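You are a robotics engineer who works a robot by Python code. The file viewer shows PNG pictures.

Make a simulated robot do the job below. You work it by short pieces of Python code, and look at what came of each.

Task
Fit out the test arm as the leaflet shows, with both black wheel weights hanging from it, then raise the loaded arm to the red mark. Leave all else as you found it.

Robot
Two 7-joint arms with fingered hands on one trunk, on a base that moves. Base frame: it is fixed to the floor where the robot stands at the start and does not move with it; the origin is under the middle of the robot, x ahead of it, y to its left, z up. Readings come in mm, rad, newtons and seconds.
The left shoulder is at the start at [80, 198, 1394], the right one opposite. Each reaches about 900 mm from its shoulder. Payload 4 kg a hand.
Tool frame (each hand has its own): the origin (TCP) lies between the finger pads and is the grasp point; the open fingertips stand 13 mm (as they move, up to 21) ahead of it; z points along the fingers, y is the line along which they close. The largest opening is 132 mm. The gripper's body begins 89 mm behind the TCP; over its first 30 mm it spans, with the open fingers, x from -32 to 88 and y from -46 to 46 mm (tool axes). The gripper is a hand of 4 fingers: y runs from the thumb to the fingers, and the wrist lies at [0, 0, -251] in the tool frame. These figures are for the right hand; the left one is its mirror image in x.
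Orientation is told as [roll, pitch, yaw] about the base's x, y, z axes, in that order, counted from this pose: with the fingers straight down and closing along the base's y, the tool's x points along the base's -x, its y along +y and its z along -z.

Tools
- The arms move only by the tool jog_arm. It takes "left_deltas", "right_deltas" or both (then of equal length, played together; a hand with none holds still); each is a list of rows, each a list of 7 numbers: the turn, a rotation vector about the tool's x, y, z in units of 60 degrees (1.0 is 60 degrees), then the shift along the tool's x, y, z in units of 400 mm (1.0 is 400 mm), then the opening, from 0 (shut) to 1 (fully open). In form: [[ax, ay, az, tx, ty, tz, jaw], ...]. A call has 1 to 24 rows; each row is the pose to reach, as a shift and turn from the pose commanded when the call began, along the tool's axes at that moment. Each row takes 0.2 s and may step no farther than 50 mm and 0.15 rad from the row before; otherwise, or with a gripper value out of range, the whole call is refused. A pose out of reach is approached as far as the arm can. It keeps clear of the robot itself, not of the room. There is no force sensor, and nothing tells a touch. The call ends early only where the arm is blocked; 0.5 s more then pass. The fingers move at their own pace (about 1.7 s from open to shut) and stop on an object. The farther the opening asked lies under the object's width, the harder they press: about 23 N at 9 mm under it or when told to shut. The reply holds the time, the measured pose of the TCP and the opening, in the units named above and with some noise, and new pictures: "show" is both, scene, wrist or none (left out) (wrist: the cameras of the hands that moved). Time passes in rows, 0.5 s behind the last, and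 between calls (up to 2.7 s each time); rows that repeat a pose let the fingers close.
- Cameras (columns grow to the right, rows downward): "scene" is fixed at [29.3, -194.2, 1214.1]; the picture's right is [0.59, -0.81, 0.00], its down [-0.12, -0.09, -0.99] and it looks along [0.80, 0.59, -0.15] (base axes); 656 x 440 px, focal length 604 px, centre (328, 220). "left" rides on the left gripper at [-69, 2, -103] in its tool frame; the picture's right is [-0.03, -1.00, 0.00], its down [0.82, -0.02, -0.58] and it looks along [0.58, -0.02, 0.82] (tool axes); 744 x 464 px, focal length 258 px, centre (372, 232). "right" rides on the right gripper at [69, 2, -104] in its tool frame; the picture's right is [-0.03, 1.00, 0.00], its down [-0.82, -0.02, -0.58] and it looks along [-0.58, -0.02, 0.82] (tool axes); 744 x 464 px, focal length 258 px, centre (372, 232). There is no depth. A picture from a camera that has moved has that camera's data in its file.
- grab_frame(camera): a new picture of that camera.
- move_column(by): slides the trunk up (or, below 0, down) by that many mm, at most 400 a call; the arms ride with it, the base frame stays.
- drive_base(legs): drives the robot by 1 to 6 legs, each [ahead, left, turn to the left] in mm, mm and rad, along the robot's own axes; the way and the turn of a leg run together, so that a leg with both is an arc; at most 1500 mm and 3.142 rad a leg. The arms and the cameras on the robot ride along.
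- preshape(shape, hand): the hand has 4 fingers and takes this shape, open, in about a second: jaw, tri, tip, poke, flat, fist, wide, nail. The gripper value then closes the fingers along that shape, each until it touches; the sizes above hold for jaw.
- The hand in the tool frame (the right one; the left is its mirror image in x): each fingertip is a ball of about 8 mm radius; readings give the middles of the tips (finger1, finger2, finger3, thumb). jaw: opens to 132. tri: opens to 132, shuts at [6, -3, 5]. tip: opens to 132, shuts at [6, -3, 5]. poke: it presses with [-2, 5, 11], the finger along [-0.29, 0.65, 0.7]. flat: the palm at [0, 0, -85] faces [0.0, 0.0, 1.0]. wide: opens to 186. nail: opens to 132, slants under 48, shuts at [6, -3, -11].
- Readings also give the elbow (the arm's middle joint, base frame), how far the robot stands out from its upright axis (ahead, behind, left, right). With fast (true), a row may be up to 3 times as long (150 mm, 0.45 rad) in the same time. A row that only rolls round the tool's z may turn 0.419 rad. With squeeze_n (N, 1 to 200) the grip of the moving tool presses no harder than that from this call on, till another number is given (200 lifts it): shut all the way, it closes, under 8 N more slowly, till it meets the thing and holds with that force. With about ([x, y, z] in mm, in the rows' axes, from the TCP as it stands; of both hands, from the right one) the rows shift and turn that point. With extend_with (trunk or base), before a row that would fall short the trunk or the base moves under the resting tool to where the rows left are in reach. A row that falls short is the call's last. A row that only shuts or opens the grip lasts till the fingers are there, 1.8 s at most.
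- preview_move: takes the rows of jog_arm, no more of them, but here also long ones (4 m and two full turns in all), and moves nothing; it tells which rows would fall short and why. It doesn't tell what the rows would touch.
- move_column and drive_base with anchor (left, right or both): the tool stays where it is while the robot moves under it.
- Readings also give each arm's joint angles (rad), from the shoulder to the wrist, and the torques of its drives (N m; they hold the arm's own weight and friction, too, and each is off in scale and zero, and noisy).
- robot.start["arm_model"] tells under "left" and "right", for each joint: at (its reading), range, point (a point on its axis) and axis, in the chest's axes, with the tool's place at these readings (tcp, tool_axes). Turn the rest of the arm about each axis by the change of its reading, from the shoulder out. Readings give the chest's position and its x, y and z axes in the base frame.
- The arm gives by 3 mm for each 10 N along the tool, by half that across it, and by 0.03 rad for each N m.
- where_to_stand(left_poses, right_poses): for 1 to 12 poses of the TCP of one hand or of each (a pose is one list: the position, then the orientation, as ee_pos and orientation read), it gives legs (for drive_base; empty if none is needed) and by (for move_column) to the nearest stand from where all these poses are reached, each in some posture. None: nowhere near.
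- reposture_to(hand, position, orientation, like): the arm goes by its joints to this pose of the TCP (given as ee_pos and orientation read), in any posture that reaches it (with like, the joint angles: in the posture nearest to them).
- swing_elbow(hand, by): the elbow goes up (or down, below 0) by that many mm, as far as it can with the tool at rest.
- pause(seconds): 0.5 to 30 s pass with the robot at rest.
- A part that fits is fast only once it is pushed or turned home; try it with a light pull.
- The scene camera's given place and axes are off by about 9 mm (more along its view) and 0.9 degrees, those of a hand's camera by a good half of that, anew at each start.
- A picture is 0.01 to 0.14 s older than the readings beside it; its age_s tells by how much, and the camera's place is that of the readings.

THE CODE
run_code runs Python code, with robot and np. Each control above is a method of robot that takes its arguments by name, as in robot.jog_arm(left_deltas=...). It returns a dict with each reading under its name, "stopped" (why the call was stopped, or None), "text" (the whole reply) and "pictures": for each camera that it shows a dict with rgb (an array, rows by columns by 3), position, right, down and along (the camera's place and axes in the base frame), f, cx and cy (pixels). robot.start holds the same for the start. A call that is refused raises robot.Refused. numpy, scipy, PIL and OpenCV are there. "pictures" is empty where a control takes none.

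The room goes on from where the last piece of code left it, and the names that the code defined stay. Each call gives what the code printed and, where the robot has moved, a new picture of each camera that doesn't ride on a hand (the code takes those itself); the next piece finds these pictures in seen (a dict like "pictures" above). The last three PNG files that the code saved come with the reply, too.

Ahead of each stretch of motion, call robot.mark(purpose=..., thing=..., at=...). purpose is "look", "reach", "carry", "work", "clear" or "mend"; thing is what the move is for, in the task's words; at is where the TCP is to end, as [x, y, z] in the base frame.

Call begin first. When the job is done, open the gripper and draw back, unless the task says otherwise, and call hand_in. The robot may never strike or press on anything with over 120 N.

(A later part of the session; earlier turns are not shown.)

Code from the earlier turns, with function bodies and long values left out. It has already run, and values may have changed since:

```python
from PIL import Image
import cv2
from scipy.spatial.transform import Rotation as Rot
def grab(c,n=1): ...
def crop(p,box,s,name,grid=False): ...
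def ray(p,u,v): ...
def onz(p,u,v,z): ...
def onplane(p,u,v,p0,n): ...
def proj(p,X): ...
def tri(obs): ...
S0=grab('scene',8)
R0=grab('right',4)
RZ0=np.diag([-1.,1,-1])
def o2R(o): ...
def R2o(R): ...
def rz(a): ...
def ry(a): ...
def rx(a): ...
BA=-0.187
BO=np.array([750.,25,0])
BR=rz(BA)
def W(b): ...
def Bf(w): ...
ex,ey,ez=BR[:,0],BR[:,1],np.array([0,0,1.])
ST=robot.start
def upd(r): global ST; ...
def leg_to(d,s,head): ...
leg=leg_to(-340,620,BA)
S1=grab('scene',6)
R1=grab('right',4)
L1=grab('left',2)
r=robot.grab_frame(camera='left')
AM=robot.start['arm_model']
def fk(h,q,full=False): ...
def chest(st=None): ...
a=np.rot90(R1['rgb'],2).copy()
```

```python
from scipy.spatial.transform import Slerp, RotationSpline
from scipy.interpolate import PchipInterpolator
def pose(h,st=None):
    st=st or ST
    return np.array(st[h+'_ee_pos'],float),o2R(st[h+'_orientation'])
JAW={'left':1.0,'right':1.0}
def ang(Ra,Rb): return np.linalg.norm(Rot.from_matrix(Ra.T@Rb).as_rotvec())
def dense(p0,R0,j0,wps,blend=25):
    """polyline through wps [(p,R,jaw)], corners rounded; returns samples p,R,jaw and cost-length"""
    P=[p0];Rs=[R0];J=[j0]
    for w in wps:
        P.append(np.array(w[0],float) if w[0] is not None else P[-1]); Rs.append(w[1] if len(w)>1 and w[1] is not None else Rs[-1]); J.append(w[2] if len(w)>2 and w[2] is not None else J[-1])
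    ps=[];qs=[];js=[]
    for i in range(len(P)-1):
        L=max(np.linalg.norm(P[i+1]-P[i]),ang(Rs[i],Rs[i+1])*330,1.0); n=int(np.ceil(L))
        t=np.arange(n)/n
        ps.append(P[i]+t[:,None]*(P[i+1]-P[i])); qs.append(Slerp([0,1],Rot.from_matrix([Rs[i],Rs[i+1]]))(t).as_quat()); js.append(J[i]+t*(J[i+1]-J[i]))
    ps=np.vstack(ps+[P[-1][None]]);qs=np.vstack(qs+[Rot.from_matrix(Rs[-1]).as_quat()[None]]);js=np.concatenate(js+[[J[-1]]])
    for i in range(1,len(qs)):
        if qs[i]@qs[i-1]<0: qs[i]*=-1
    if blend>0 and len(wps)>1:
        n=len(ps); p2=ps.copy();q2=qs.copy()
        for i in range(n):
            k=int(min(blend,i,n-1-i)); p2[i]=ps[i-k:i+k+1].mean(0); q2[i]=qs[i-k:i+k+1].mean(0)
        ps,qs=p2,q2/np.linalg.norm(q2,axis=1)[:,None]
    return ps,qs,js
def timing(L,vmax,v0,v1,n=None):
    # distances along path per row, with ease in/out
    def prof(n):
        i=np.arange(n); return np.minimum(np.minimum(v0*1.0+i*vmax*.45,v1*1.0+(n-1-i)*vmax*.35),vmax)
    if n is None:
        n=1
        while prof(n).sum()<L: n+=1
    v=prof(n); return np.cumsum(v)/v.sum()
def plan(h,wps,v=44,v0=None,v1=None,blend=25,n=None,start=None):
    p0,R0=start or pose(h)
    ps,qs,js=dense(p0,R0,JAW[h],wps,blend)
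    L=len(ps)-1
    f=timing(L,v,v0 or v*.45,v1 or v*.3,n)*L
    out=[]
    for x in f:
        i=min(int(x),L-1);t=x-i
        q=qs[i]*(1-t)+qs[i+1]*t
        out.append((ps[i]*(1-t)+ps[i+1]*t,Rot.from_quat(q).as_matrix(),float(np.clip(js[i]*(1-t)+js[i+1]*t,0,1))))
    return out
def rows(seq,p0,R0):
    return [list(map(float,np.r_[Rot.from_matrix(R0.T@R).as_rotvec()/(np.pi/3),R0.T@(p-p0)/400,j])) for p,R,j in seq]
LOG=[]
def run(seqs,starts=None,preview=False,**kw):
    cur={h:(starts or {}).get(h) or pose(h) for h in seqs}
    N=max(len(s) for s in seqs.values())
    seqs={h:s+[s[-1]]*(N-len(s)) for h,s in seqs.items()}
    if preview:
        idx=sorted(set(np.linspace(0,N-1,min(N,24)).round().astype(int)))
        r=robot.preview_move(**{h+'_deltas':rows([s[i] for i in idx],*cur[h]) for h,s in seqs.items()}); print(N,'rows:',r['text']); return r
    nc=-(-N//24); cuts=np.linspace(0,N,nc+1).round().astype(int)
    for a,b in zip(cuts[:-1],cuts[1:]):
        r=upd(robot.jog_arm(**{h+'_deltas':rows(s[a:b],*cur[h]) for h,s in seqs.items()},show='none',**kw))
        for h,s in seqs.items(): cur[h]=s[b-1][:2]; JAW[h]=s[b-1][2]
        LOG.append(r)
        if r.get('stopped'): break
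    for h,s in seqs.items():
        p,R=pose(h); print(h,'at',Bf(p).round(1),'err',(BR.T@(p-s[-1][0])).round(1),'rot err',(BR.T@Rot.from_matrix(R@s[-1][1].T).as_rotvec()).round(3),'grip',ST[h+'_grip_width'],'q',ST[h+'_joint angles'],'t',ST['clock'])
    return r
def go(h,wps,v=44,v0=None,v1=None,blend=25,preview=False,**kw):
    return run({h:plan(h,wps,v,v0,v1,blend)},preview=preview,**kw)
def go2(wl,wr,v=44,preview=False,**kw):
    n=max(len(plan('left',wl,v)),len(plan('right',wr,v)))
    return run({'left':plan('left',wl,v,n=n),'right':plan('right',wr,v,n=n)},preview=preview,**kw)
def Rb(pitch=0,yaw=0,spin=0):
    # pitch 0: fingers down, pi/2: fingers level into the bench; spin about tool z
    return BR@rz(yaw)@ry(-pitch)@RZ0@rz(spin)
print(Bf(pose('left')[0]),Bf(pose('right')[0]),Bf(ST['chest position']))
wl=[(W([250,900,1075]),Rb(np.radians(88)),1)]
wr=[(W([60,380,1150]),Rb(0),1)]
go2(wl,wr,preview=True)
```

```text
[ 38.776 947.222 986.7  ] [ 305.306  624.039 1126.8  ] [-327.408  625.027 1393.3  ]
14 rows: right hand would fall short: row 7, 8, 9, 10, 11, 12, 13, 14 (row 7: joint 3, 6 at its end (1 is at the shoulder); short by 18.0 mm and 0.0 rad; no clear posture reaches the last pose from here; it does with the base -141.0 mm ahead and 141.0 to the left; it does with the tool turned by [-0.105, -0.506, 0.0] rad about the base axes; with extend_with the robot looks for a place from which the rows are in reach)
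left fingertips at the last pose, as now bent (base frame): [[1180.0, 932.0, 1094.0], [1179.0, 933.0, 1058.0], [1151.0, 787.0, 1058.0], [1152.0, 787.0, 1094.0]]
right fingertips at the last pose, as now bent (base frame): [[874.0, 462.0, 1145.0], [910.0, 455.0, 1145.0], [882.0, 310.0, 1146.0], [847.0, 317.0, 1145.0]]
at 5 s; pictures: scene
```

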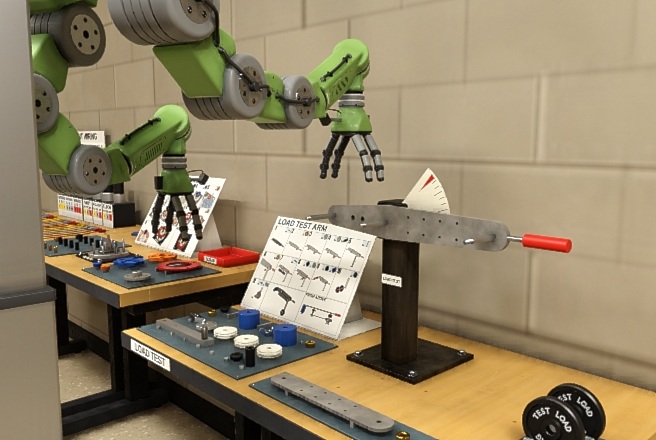

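```python
def wrap(a): return (a+np.pi)%(2*np.pi)-np.pi
def axrot(a,t): return Rot.from_rotvec(np.array(a)/np.linalg.norm(a)*t).as_matrix()
def sub1(w,p,q):
    p=p-w*(w@p);q=q-w*(w@q); return np.arctan2(w@np.cross(p,q),p@q)
_Z={}
for h in AM:
    t,R,pts,axs=fk(h,np.zeros(7),True); _Z[h]=(t,R,pts,axs)
def ik(h,p,R,c=None,C=None,step=0.06):
    """all postures (sampled over forearm slope)"""
    if c is None: c,C=chest()
    p=C.T@(p-c);R=C.T@R
    t0,R0,pts,axs=_Z[h]; lim=np.array(AM[h]['range'])
    w=p-251*R[:,2]; d=w-pts[1]; az=np.arctan2(d[1],d[0]); q1=az*np.sign(axs[0][2])
    r=np.hypot(d[0],d[1]); z=d[2]
    def pl(v): return np.hypot(v[0],v[2]),np.arctan2(v[0],-v[2])
    l1,a1=pl(pts[2]-pts[1]);l2,a2=pl(pts[3]-pts[2]);l3,a3=pl(pts[5]-pts[3])
    out=[]
    for f in np.arange(0.0,3.4,step):
        er=r-l3*np.sin(f+a3);ezz=z+l3*np.cos(f+a3);D=np.hypot(er,ezz)
        cb=(D*D-l1*l1-l2*l2)/(2*l1*l2)
        if abs(cb)>1: continue
        for sg in(1,-1):
            b=sg*np.arccos(cb); t1=np.arctan2(er,-ezz)-np.arctan2(l2*np.sin(b),l1+l2*np.cos(b))
            q2=t1-a1;q3=t1+b-a2-q2;q4=f-q2-q3
            q=np.array([q1,q2,q3,q4])
            if np.any(q<lim[:4,0])or np.any(q>lim[:4,1]): continue
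            Ra=axrot(axs[0],q1)@axrot(axs[1],f); M=Ra.T@R@R0.T
            a5,a6,a7=axs[4:]; tg=M@a7; cs=a5@tg
            k=(a5@a6)*(a6@a7); A=a5@a7-k; Bq=a5@np.cross(a6,a7); v=(cs-k)/np.hypot(A,Bq)
            if abs(v)>1: continue
            for s6 in(1,-1):
                q6=wrap(np.arctan2(Bq,A)+s6*np.arccos(v)); q5=sub1(a5,axrot(a6,q6)@a7,tg)
                M7=(axrot(a5,q5)@axrot(a6,q6)).T@M; q7=sub1(a7,a6,M7@a6)
                qq=np.r_[q,q5,q6,q7]
                mg=min((qq-lim[:,0]).min(),(lim[:,1]-qq).min())
                if mg>0: out.append(np.r_[qq,f,mg])
    return np.array(out)
def iks(h,b,R,dz=0,sign=None,c=None,C=None,show=True):
    if c is None: c,C=chest()
    o=ik(h,W(b),R,c+[0,0,dz],C)
    sign=sign or np.sign(ST[h+'_joint angles'][5])
    if len(o): o=o[np.sign(o[:,5])==sign]
    if not len(o):
        if show: print(h,b,'none')
        return None
    k=o[:,8].argmax()
    if show: print(h,b,'n',len(o),'f %.2f..%.2f'%(o[:,7].min(),o[:,7].max()),o[k].round(2))
    return o
print(_Z['left'][3],_Z['left'][2])
iks('left',Bf(pose('left')[0]).round(),pose('left')[1]);iks('right',Bf(pose('right')[0]).round(),pose('right')[1])
dz=-200
for b in [(50,700,705),(60,900,705),(270,1080,705),(270,700,705),(80,500,705)]:
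    iks('left',b,Rb(0),dz)
for b in [(400,760,1000),(400,570,1000),(400,290,1000),(250,570,1000),(250,290,1000),(280,900,880),(330,290,760)]:
    iks('left',b,Rb(np.pi/2),dz)
print()
for b in [(60,380,900),(80,280,705),(80,130,705),(80,480,705),(230,90,760)]:
    for sp in(0,np.pi): iks('right',b,Rb(0,0,sp),dz)
for b in [(400,570,1000),(400,290,1000),(250,570,1000),(250,290,1000),(330,290,760),(150,290,950)]:
    for sp in(0,np.pi): iks('right',b,Rb(np.pi/2,0,sp),dz)
```

```text
[[-0.002 -0.001  1.   ]
 [ 0.    -1.    -0.001]
 [ 0.    -1.    -0.001]
 [ 0.    -1.    -0.001]
 [-0.002 -0.001  1.   ]
 [-0.001 -0.866  0.499]
 [-0.002 -0.001  1.   ]] [[  76.4    196.2    100.5  ]
 [  76.699  196.275    0.5  ]
 [  77.05   196.462 -167.466]
 [ 113.529  196.55  -335.341]
 [  77.651  196.673 -433.027]
 [  78.162  196.788 -640.457]
 [  78.377  196.905 -710.458]]
left [ 39. 947. 987.] n 4 f 1.86..2.04 [ 0.42 -0.69  1.33  1.35  1.08 -2.62  2.23  1.98  0.24]
right [ 305.  624. 1127.] n 5 f 1.80..2.04 [-0.35  0.83  0.7   0.4   2.17  2.48  0.95  1.92  0.36]
left (50, 700, 705) n 6 f 1.62..1.92 [-0.37 -0.68  1.24  1.17  0.75 -2.16  2.71  1.74  0.3 ]
left (60, 900, 705) n 7 f 1.62..1.98 [ 0.26 -0.6   1.08  1.32  0.81 -2.26  2.13  1.8   0.55]
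left (270, 1080, 705) n 5 f 1.38..1.56 [ 0.47  0.78  0.23  0.49  0.57 -1.81  1.68  1.5   0.46]
left (270, 700, 705) n 7 f 1.44..1.74 [-0.22  0.41  0.58  0.63  0.65 -1.98  2.45  1.62  0.55]
left (80, 500, 705) n 4 f 1.44..1.62 [-0.76 -0.08  1.37  0.22  0.57 -1.81  2.91  1.5   0.09]
left (400, 760, 1000) n 9 f 1.68..2.10 [-0.14  0.02  0.47  1.55 -0.18 -0.57  2.    2.04  0.93]
left (400, 570, 1000) n 5 f 1.56..1.98 [-0.55  0.35  0.2   1.43 -0.8  -0.79  2.66  1.98  0.34]
left (400, 290, 1000) none
left (250, 570, 1000) n 5 f 1.86..2.10 [-0.78 -0.08  0.39  1.79 -0.82 -1.07  2.74  2.1   0.26]
left (250, 290, 1000) n 6 f 1.44..1.68 [-1.12  0.73  0.46  0.38 -1.2  -1.34 -2.75  1.56  0.25]
left (280, 900, 880) n 8 f 1.32..1.74 [ 0.29 -0.3   0.29  1.76  1.13 -0.37  0.65  1.74  0.74]
left (330, 290, 760) none

right (60, 380, 900) none
right (60, 380, 900) none
right (80, 280, 705) n 8 f 1.56..1.98 [ 0.4  -0.41  1.01  1.2   2.33  2.26  0.34  1.8   0.54]
right (80, 280, 705) n 7 f 1.56..1.92 [ 0.4  -0.56  1.35  0.89  2.44  2.07 -2.68  1.68  0.31]
right (80, 130, 705) n 8 f 1.44..1.86 [0.72 0.02 0.69 1.09 2.33 2.26 0.03 1.8  0.54]
right (80, 130, 705) n 5 f 1.44..1.68 [ 0.72 -0.17  1.44  0.23  2.57  1.81 -2.86  1.5   0.14]
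right (80, 480, 705) n 7 f 1.62..1.98 [-0.17 -0.53  1.06  1.27  2.33  2.26  0.92  1.8   0.53]
right (80, 480, 705) n 7 f 1.62..1.98 [-0.17 -0.53  1.06  1.27  2.33  2.26 -2.22  1.8   0.53]
right (230, 90, 760) n 4 f 1.50..1.68 [0.6  0.8  0.18 0.7  2.44 2.07 0.26 1.68 0.42]
right (230, 90, 760) n 4 f 1.50..1.68 [ 0.6   0.73  0.52  0.31  2.53  1.9  -2.79  1.56  0.22]
right (400, 570, 1000) n 8 f 1.62..2.04 [-0.35 -0.09  0.85  1.16  2.19  0.56  2.18  1.92  0.68]
right (400, 570, 1000) n 8 f 1.62..2.04 [-0.35 -0.09  0.85  1.16  2.19  0.56 -0.96  1.92  0.68]
right (400, 290, 1000) n 8 f 1.62..2.04 [ 0.32 -0.18  1.05  0.99 -2.4   0.5   0.62  1.86  0.46]
right (400, 290, 1000) n 7 f 1.68..2.04 [ 0.32 -0.18  1.05  0.99 -2.4   0.5  -2.52  1.86  0.46]
right (250, 570, 1000) n 8 f 1.74..2.16 [-0.53 -0.49  0.78  1.76  2.03  0.8   2.14  2.04  0.66]
right (250, 570, 1000) n 8 f 1.74..2.16 [-0.53 -0.49  0.78  1.76  2.03  0.8  -1.    2.04  0.66]
right (250, 290, 1000) n 8 f 1.74..2.16 [ 0.49 -0.63  0.97  1.64 -2.4   0.73  0.55  1.98  0.47]
right (250, 290, 1000) n 8 f 1.74..2.16 [ 0.49 -0.63  0.97  1.64 -2.4   0.73 -2.59  1.98  0.41]
right (330, 290, 760) n 6 f 1.02..1.32 [ 0.38 -0.13  0.54  0.85 -1.07  0.57 -0.85  1.26  0.81]
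right (330, 290, 760) n 6 f 1.02..1.32 [ 0.38 -0.13  0.54  0.85 -1.07  0.57  2.29  1.26  0.71]
right (150, 290, 950) n 5 f 1.68..1.92 [ 0.72 -0.73  0.59  2.   -2.12  0.9   0.18  1.86  0.42]
right (150, 290, 950) n 2 f 1.86..1.92 [ 0.72 -0.55  0.3   2.18 -2.18  0.92 -2.89  1.92  0.12]
at 5 s; pictures: none, as the robot has not moved
```

```python
for n,o in [('tail root',[(S1,334,214),(R1,438,141)]),('piv root',[(S1,386,222),(R1,226,149)]),('piv end',[(S1,360.5,224.5),(R1,173,8)]),('base FL',[(S1,346,356.5),(R1,367,79)]),('base FR',[(S1,413,381),(R1,254.5,85.5)]),('mat2 BR',[(S1,338,346),(R1,407,104.5)]),('leafTR',[(S1,377,236),(R1,446,275.5)])]:
    X,e=tri(o);print(n,Bf(X),e)
wl=[(W([280,915,1080]),Rb(np.radians(85)),1)]
wr=[(W([120,330,1060]),Rb(np.radians(15)),1)]
iks('right',[120,330,1060],Rb(np.radians(15)))
wr=[(W([200,520,1126]),Rb(np.radians(8)),1),(W([120,330,1060]),Rb(np.radians(15)),1)]
go2(wl,wr,preview=True)
```

```text
tail root [ 300.897  675.46  1015.81 ] [array([-1.3,  0.1]), array([-3.,  3.])]
piv root [ 298.463  504.801 1016.895] [array([ 0.4, -0.2]), array([ 0.7, -0.9])]
piv end [ 212.958  502.271 1019.832] [array([-1. ,  0.3]), array([-1.7,  3.2])]
base FL [280.984 612.796 687.544] [array([-1.3,  0.1]), array([-1.1,  1.5])]
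base FR [281.999 409.555 691.77 ] [array([ 0., -0.]), array([ 0., -0.])]
mat2 BR [326.537 687.678 681.444] [array([-1.4,  0. ]), array([-1.2,  1.5])]
leafTR [531.64  737.948 929.514] [array([ 1.7, -0.8]), array([ 1.9, -2.6])]
right [120, 330, 1060] n 4 f 2.10..2.28 [ 0.29 -0.51  1.25  1.49  2.17  2.59  0.26  2.22  0.28]
13 rows: every row is in reach
left fingertips at the last pose, as now bent (base frame): [[1213.0, 941.0, 1099.0], [1210.0, 942.0, 1063.0], [1183.0, 797.0, 1063.0], [1186.0, 796.0, 1099.0]]
right fingertips at the last pose, as now bent (base frame): [[926.0, 401.0, 1051.0], [960.0, 395.0, 1060.0], [933.0, 249.0, 1060.0], [898.0, 256.0, 1051.0]]
at 5 s; pictures: scene
```

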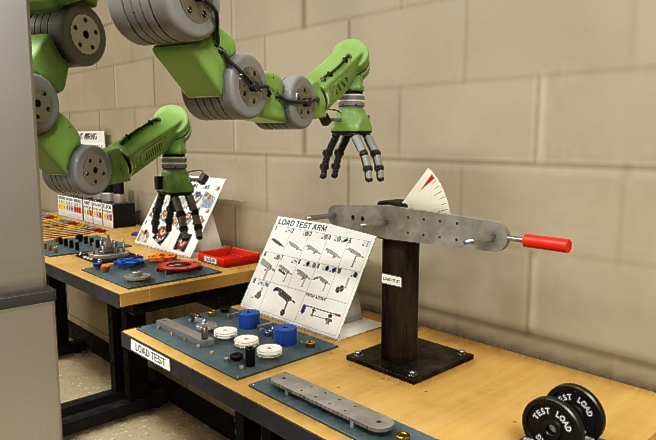

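```python
robot.mark(purpose='look',thing='leaflet',at=W([280,915,880]).tolist())
go2(wl,wr)
L2=grab('left',4);R2=grab('right',4)
r=upd(robot.move_column(by=-200));print(r['text'])
L3=grab('left',6);R3=grab('right',4)
crop(L2,(0,0,744,464),2,'a.png',50);crop(L3,(0,0,744,464),2,'b.png',50);crop(R3,(0,0,744,464),2,'c.png',50)
```

```text
left at [ 279.   911.9 1080.7] err [-1.  -3.1  0.7] rot err [-0.001  0.003 -0.003] grip 131.9 q [0.333, -0.368, 0.424, 1.74, 0.963, -0.524, 0.897] t 8.9
right at [ 119.3  328.4 1060.9] err [-0.7 -1.6  0.9] rot err [-0.001  0.005  0.001] grip 131.6 q [0.3, -0.644, 1.443, 1.349, 2.286, 2.438, 0.361] t 8.9
clock: 11.7
left_ee_pos: [1192.6, 868.4, 882.9]
left_orientation: [-0.005, -1.481, -0.185]
left_grip_width: 131.9
left_shape: jaw
left_fingertips: [[-18.4, 73.9, 5.2], [18.1, 74.0, 5.2], [18.2, -73.1, 4.2], [-17.8, -73.8, 4.9]]
left_joint angles: [0.333, -0.332, 0.353, 1.784, 0.951, -0.532, 0.916]
left_joint torques: [-0.02, 7.86, 11.25, 10.48, 0.55, 0.92, 0.02]
left_elbow: [642.9, 875.3, 869.2]
right_ee_pos: [928.5, 325.8, 861.7]
right_orientation: [-0.001, -0.257, -0.186]
right_grip_width: 131.6
right_shape: jaw
right_fingertips: [[18.3, 74.1, 4.5], [-18.3, 74.5, 4.8], [-17.8, -73.4, 5.9], [18.0, -73.9, 4.8]]
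right_joint angles: [0.298, -0.648, 1.443, 1.349, 2.288, 2.435, 0.365]
right_joint torques: [-0.38, 7.46, 12.23, 6.52, 0.13, -0.01, 0.22]
right_elbow: [620.7, 469.9, 970.4]
trunk travel left (down, up): [-604.0, 236.0]
robot x, y, heading: [542.2, 696.3, -0.197]
stands out: [622.0, 275.0, 376.0, 374.0]
chest position: [542.8, 699.1, 1195.1]
chest axes: [[0.9812, -0.1932, -0.0011], [0.1932, 0.9812, 0.0], [0.0011, -0.0002, 1.0]]
at 12 s; pictures: scene, a.png, b.png, c.png
```

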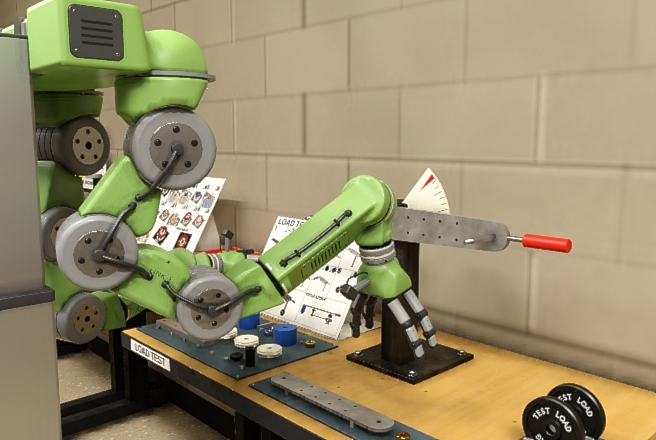

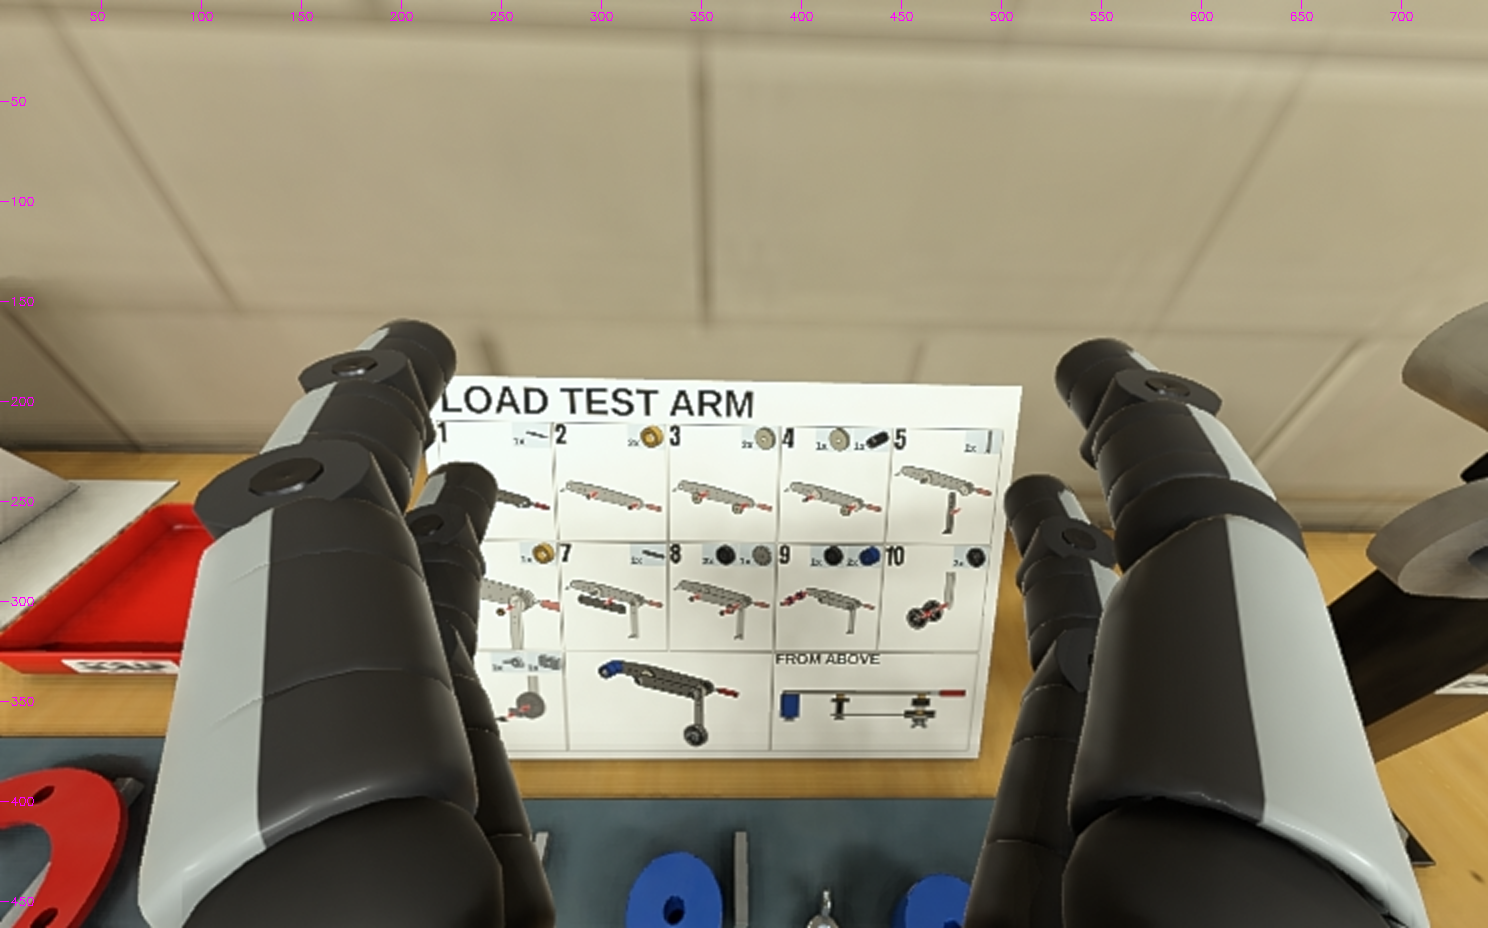

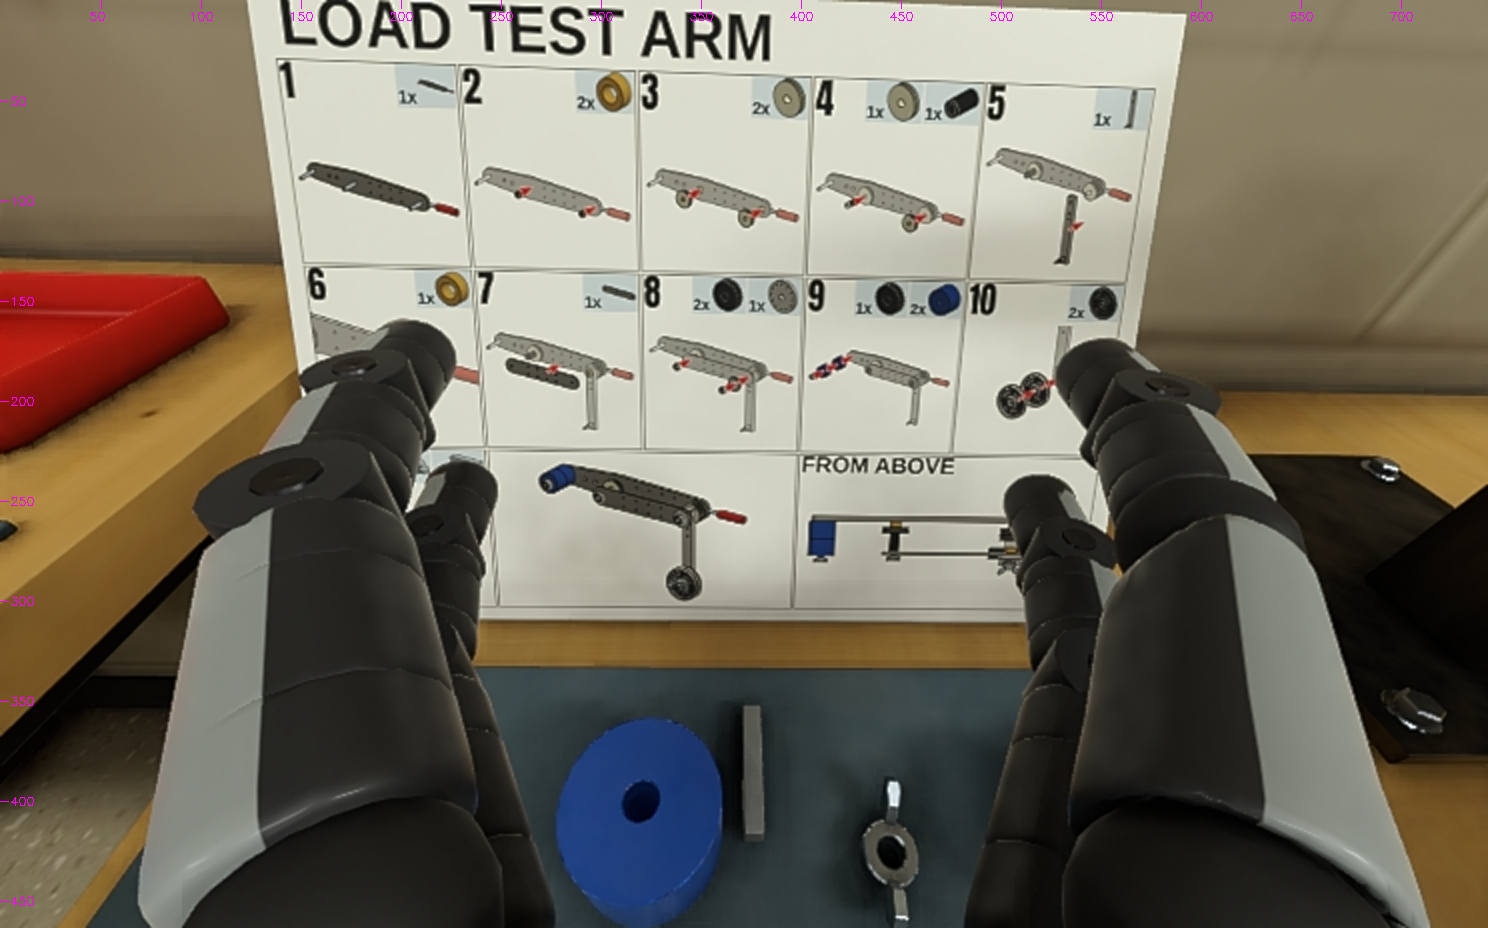

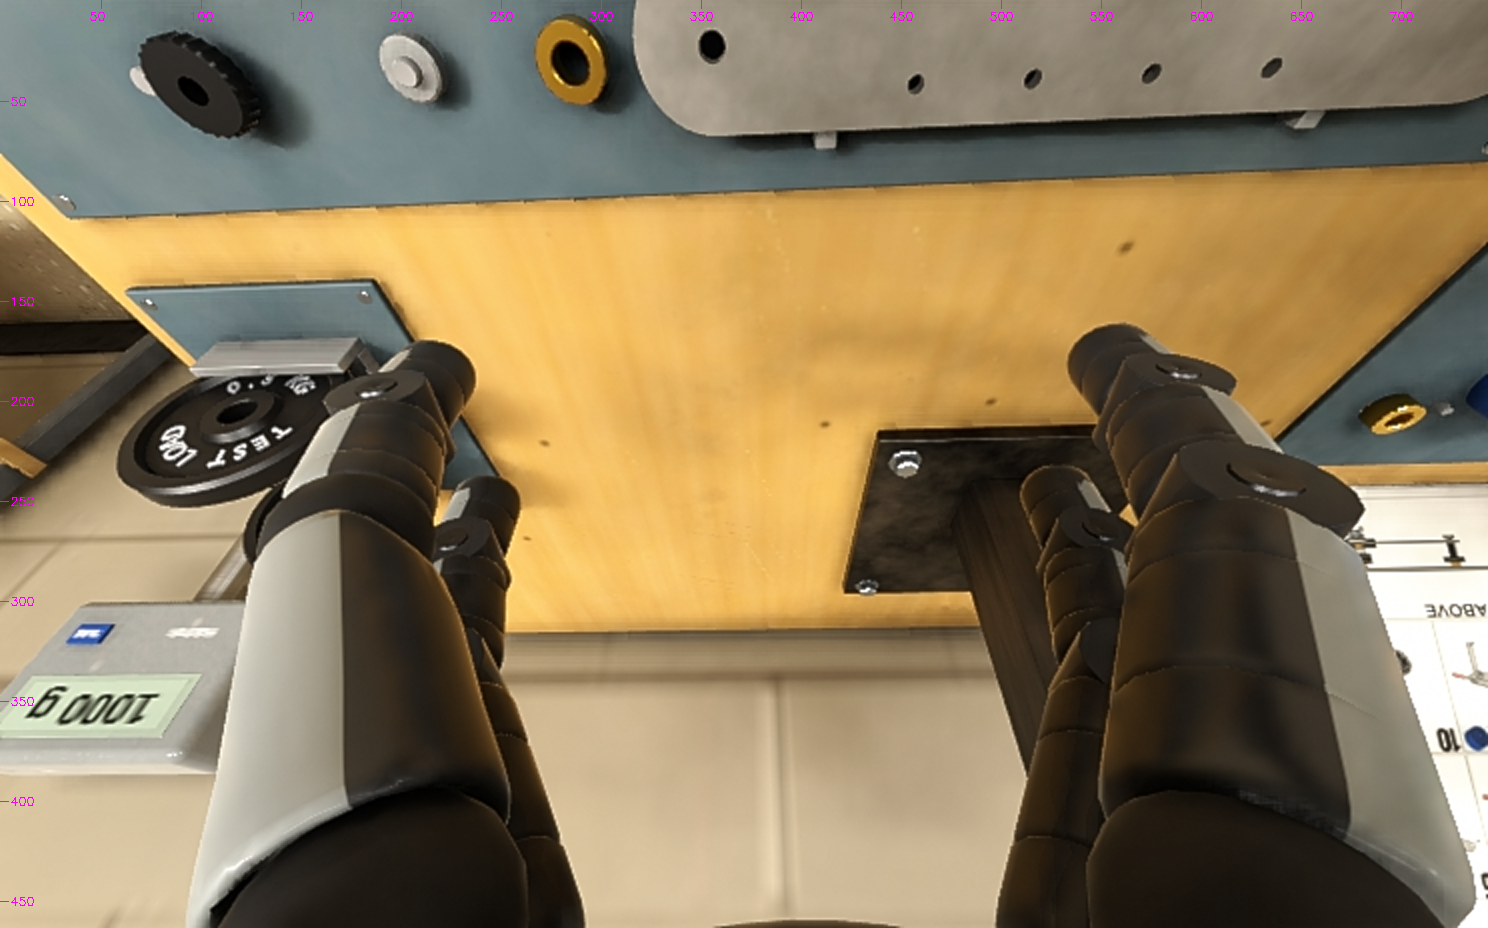

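```python
L3=grab('left',16)
crop(L3,(225,25,585,140),4,'a.png');crop(L3,(150,130,570,310),3.6,'b.png');crop(L2,(235,265,505,385),5.5,'c.png')
```

```text
at 12 s; pictures: a.png, b.png, c.png
```

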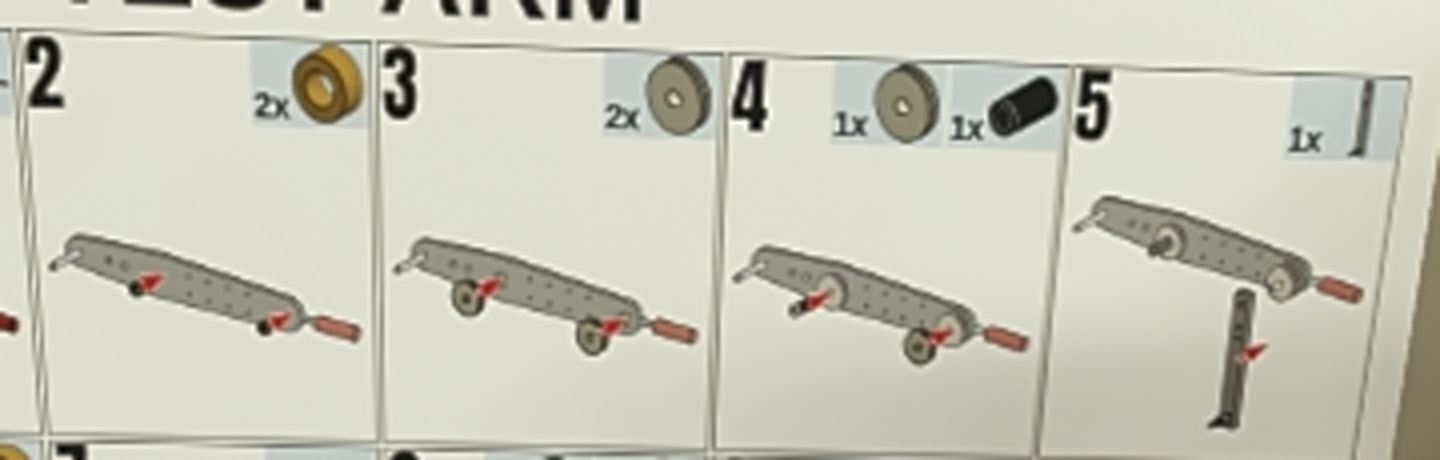

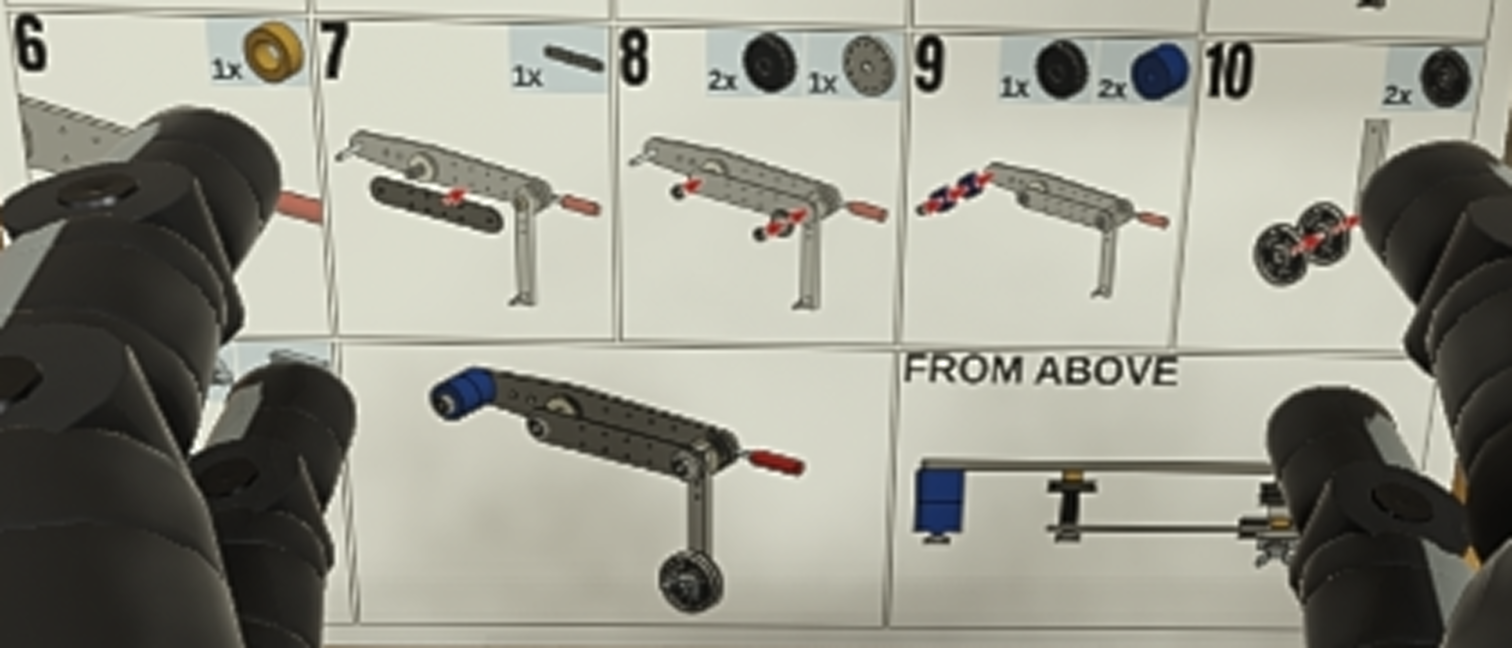

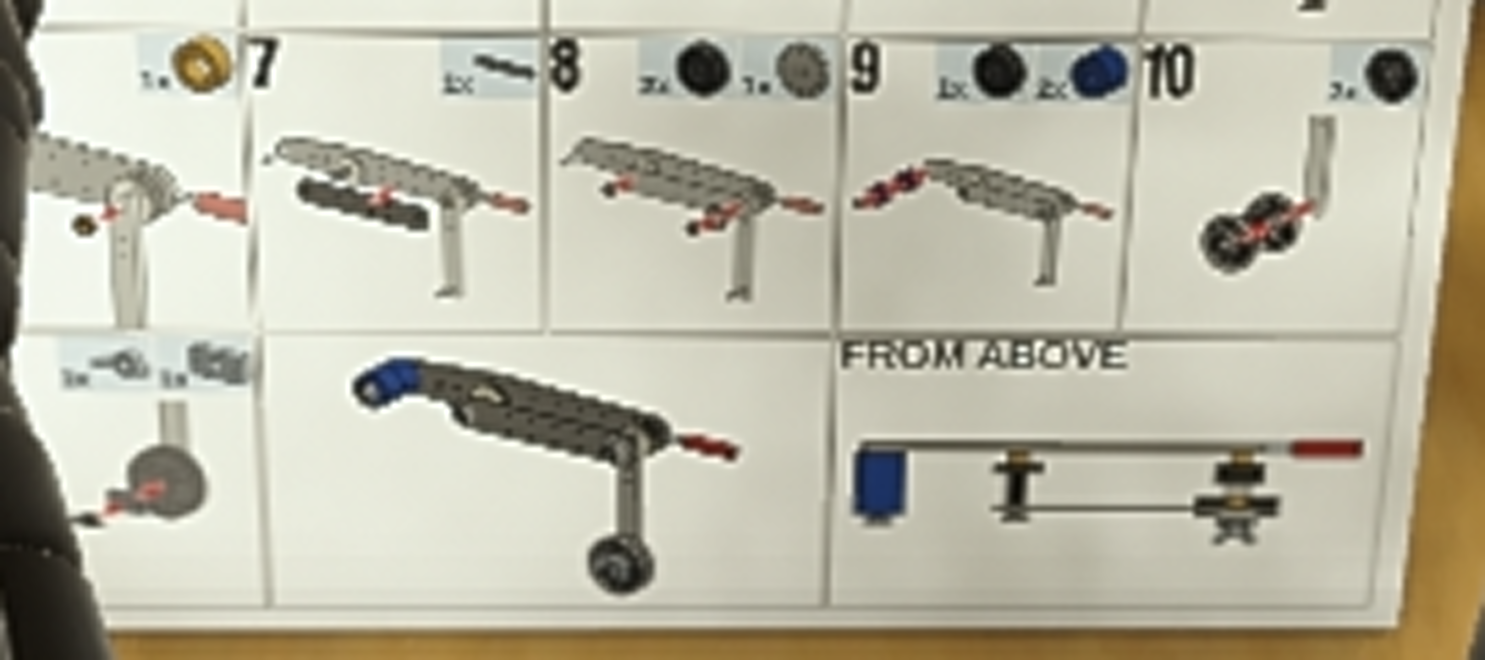

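```python
def ortho(p,o,a,b,ra,rb,res=1.0,interp=cv2.INTER_CUBIC):
    """picture of plane o+a*u+b*v (world), u in ra (columns), v in rb (rows)"""
    u=np.arange(ra[0],ra[1],res);v=np.arange(rb[0],rb[1],res)
    X=np.array(o)+u[None,:,None]*np.array(a)+v[:,None,None]*np.array(b)
    uv=proj(p,X).astype(np.float32); z=(X-p['position'])@p['along']; uv[z<10]=-10
    return cv2.remap(p['rgb'],uv[...,0],uv[...,1],interp)
def planview(p,z,dr,sr,res=1.0,grid=50):
    im=ortho(p,W([0,0,z]),-ey,-ex,(-sr[1],-sr[0]),(-dr[1],-dr[0]),res).copy()
    if grid:
        for s in range(int(np.ceil(sr[0]/grid))*grid,int(sr[1]),grid):
            X=int((sr[1]-s)/res);cv2.line(im,(X,0),(X,7),(255,0,255),1);cv2.putText(im,str(s),(X-12,18),0,.35,(255,0,255),1)
        for d in range(int(np.ceil(dr[0]/grid))*grid,int(dr[1]),grid):
            Y=int((dr[1]-d)/res);cv2.line(im,(0,Y),(7,Y),(255,0,255),1);cv2.putText(im,str(d),(9,Y+4),0,.35,(255,0,255),1)
    return im
def save(a,n): Image.fromarray(a).save(n)
save(np.vstack([planview(p,690,(-20,400),(0,1200)) for p in (R0,R1,R2)]),'a.png')
save(np.vstack([planview(p,690,(-20,400),(0,1200)) for p in (R3,L1,L3)]),'b.png')
crop(R2,(0,0,744,464),2,'c.png',50)
```

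```text
at 12 s; pictures: a.png, b.png, c.png
```

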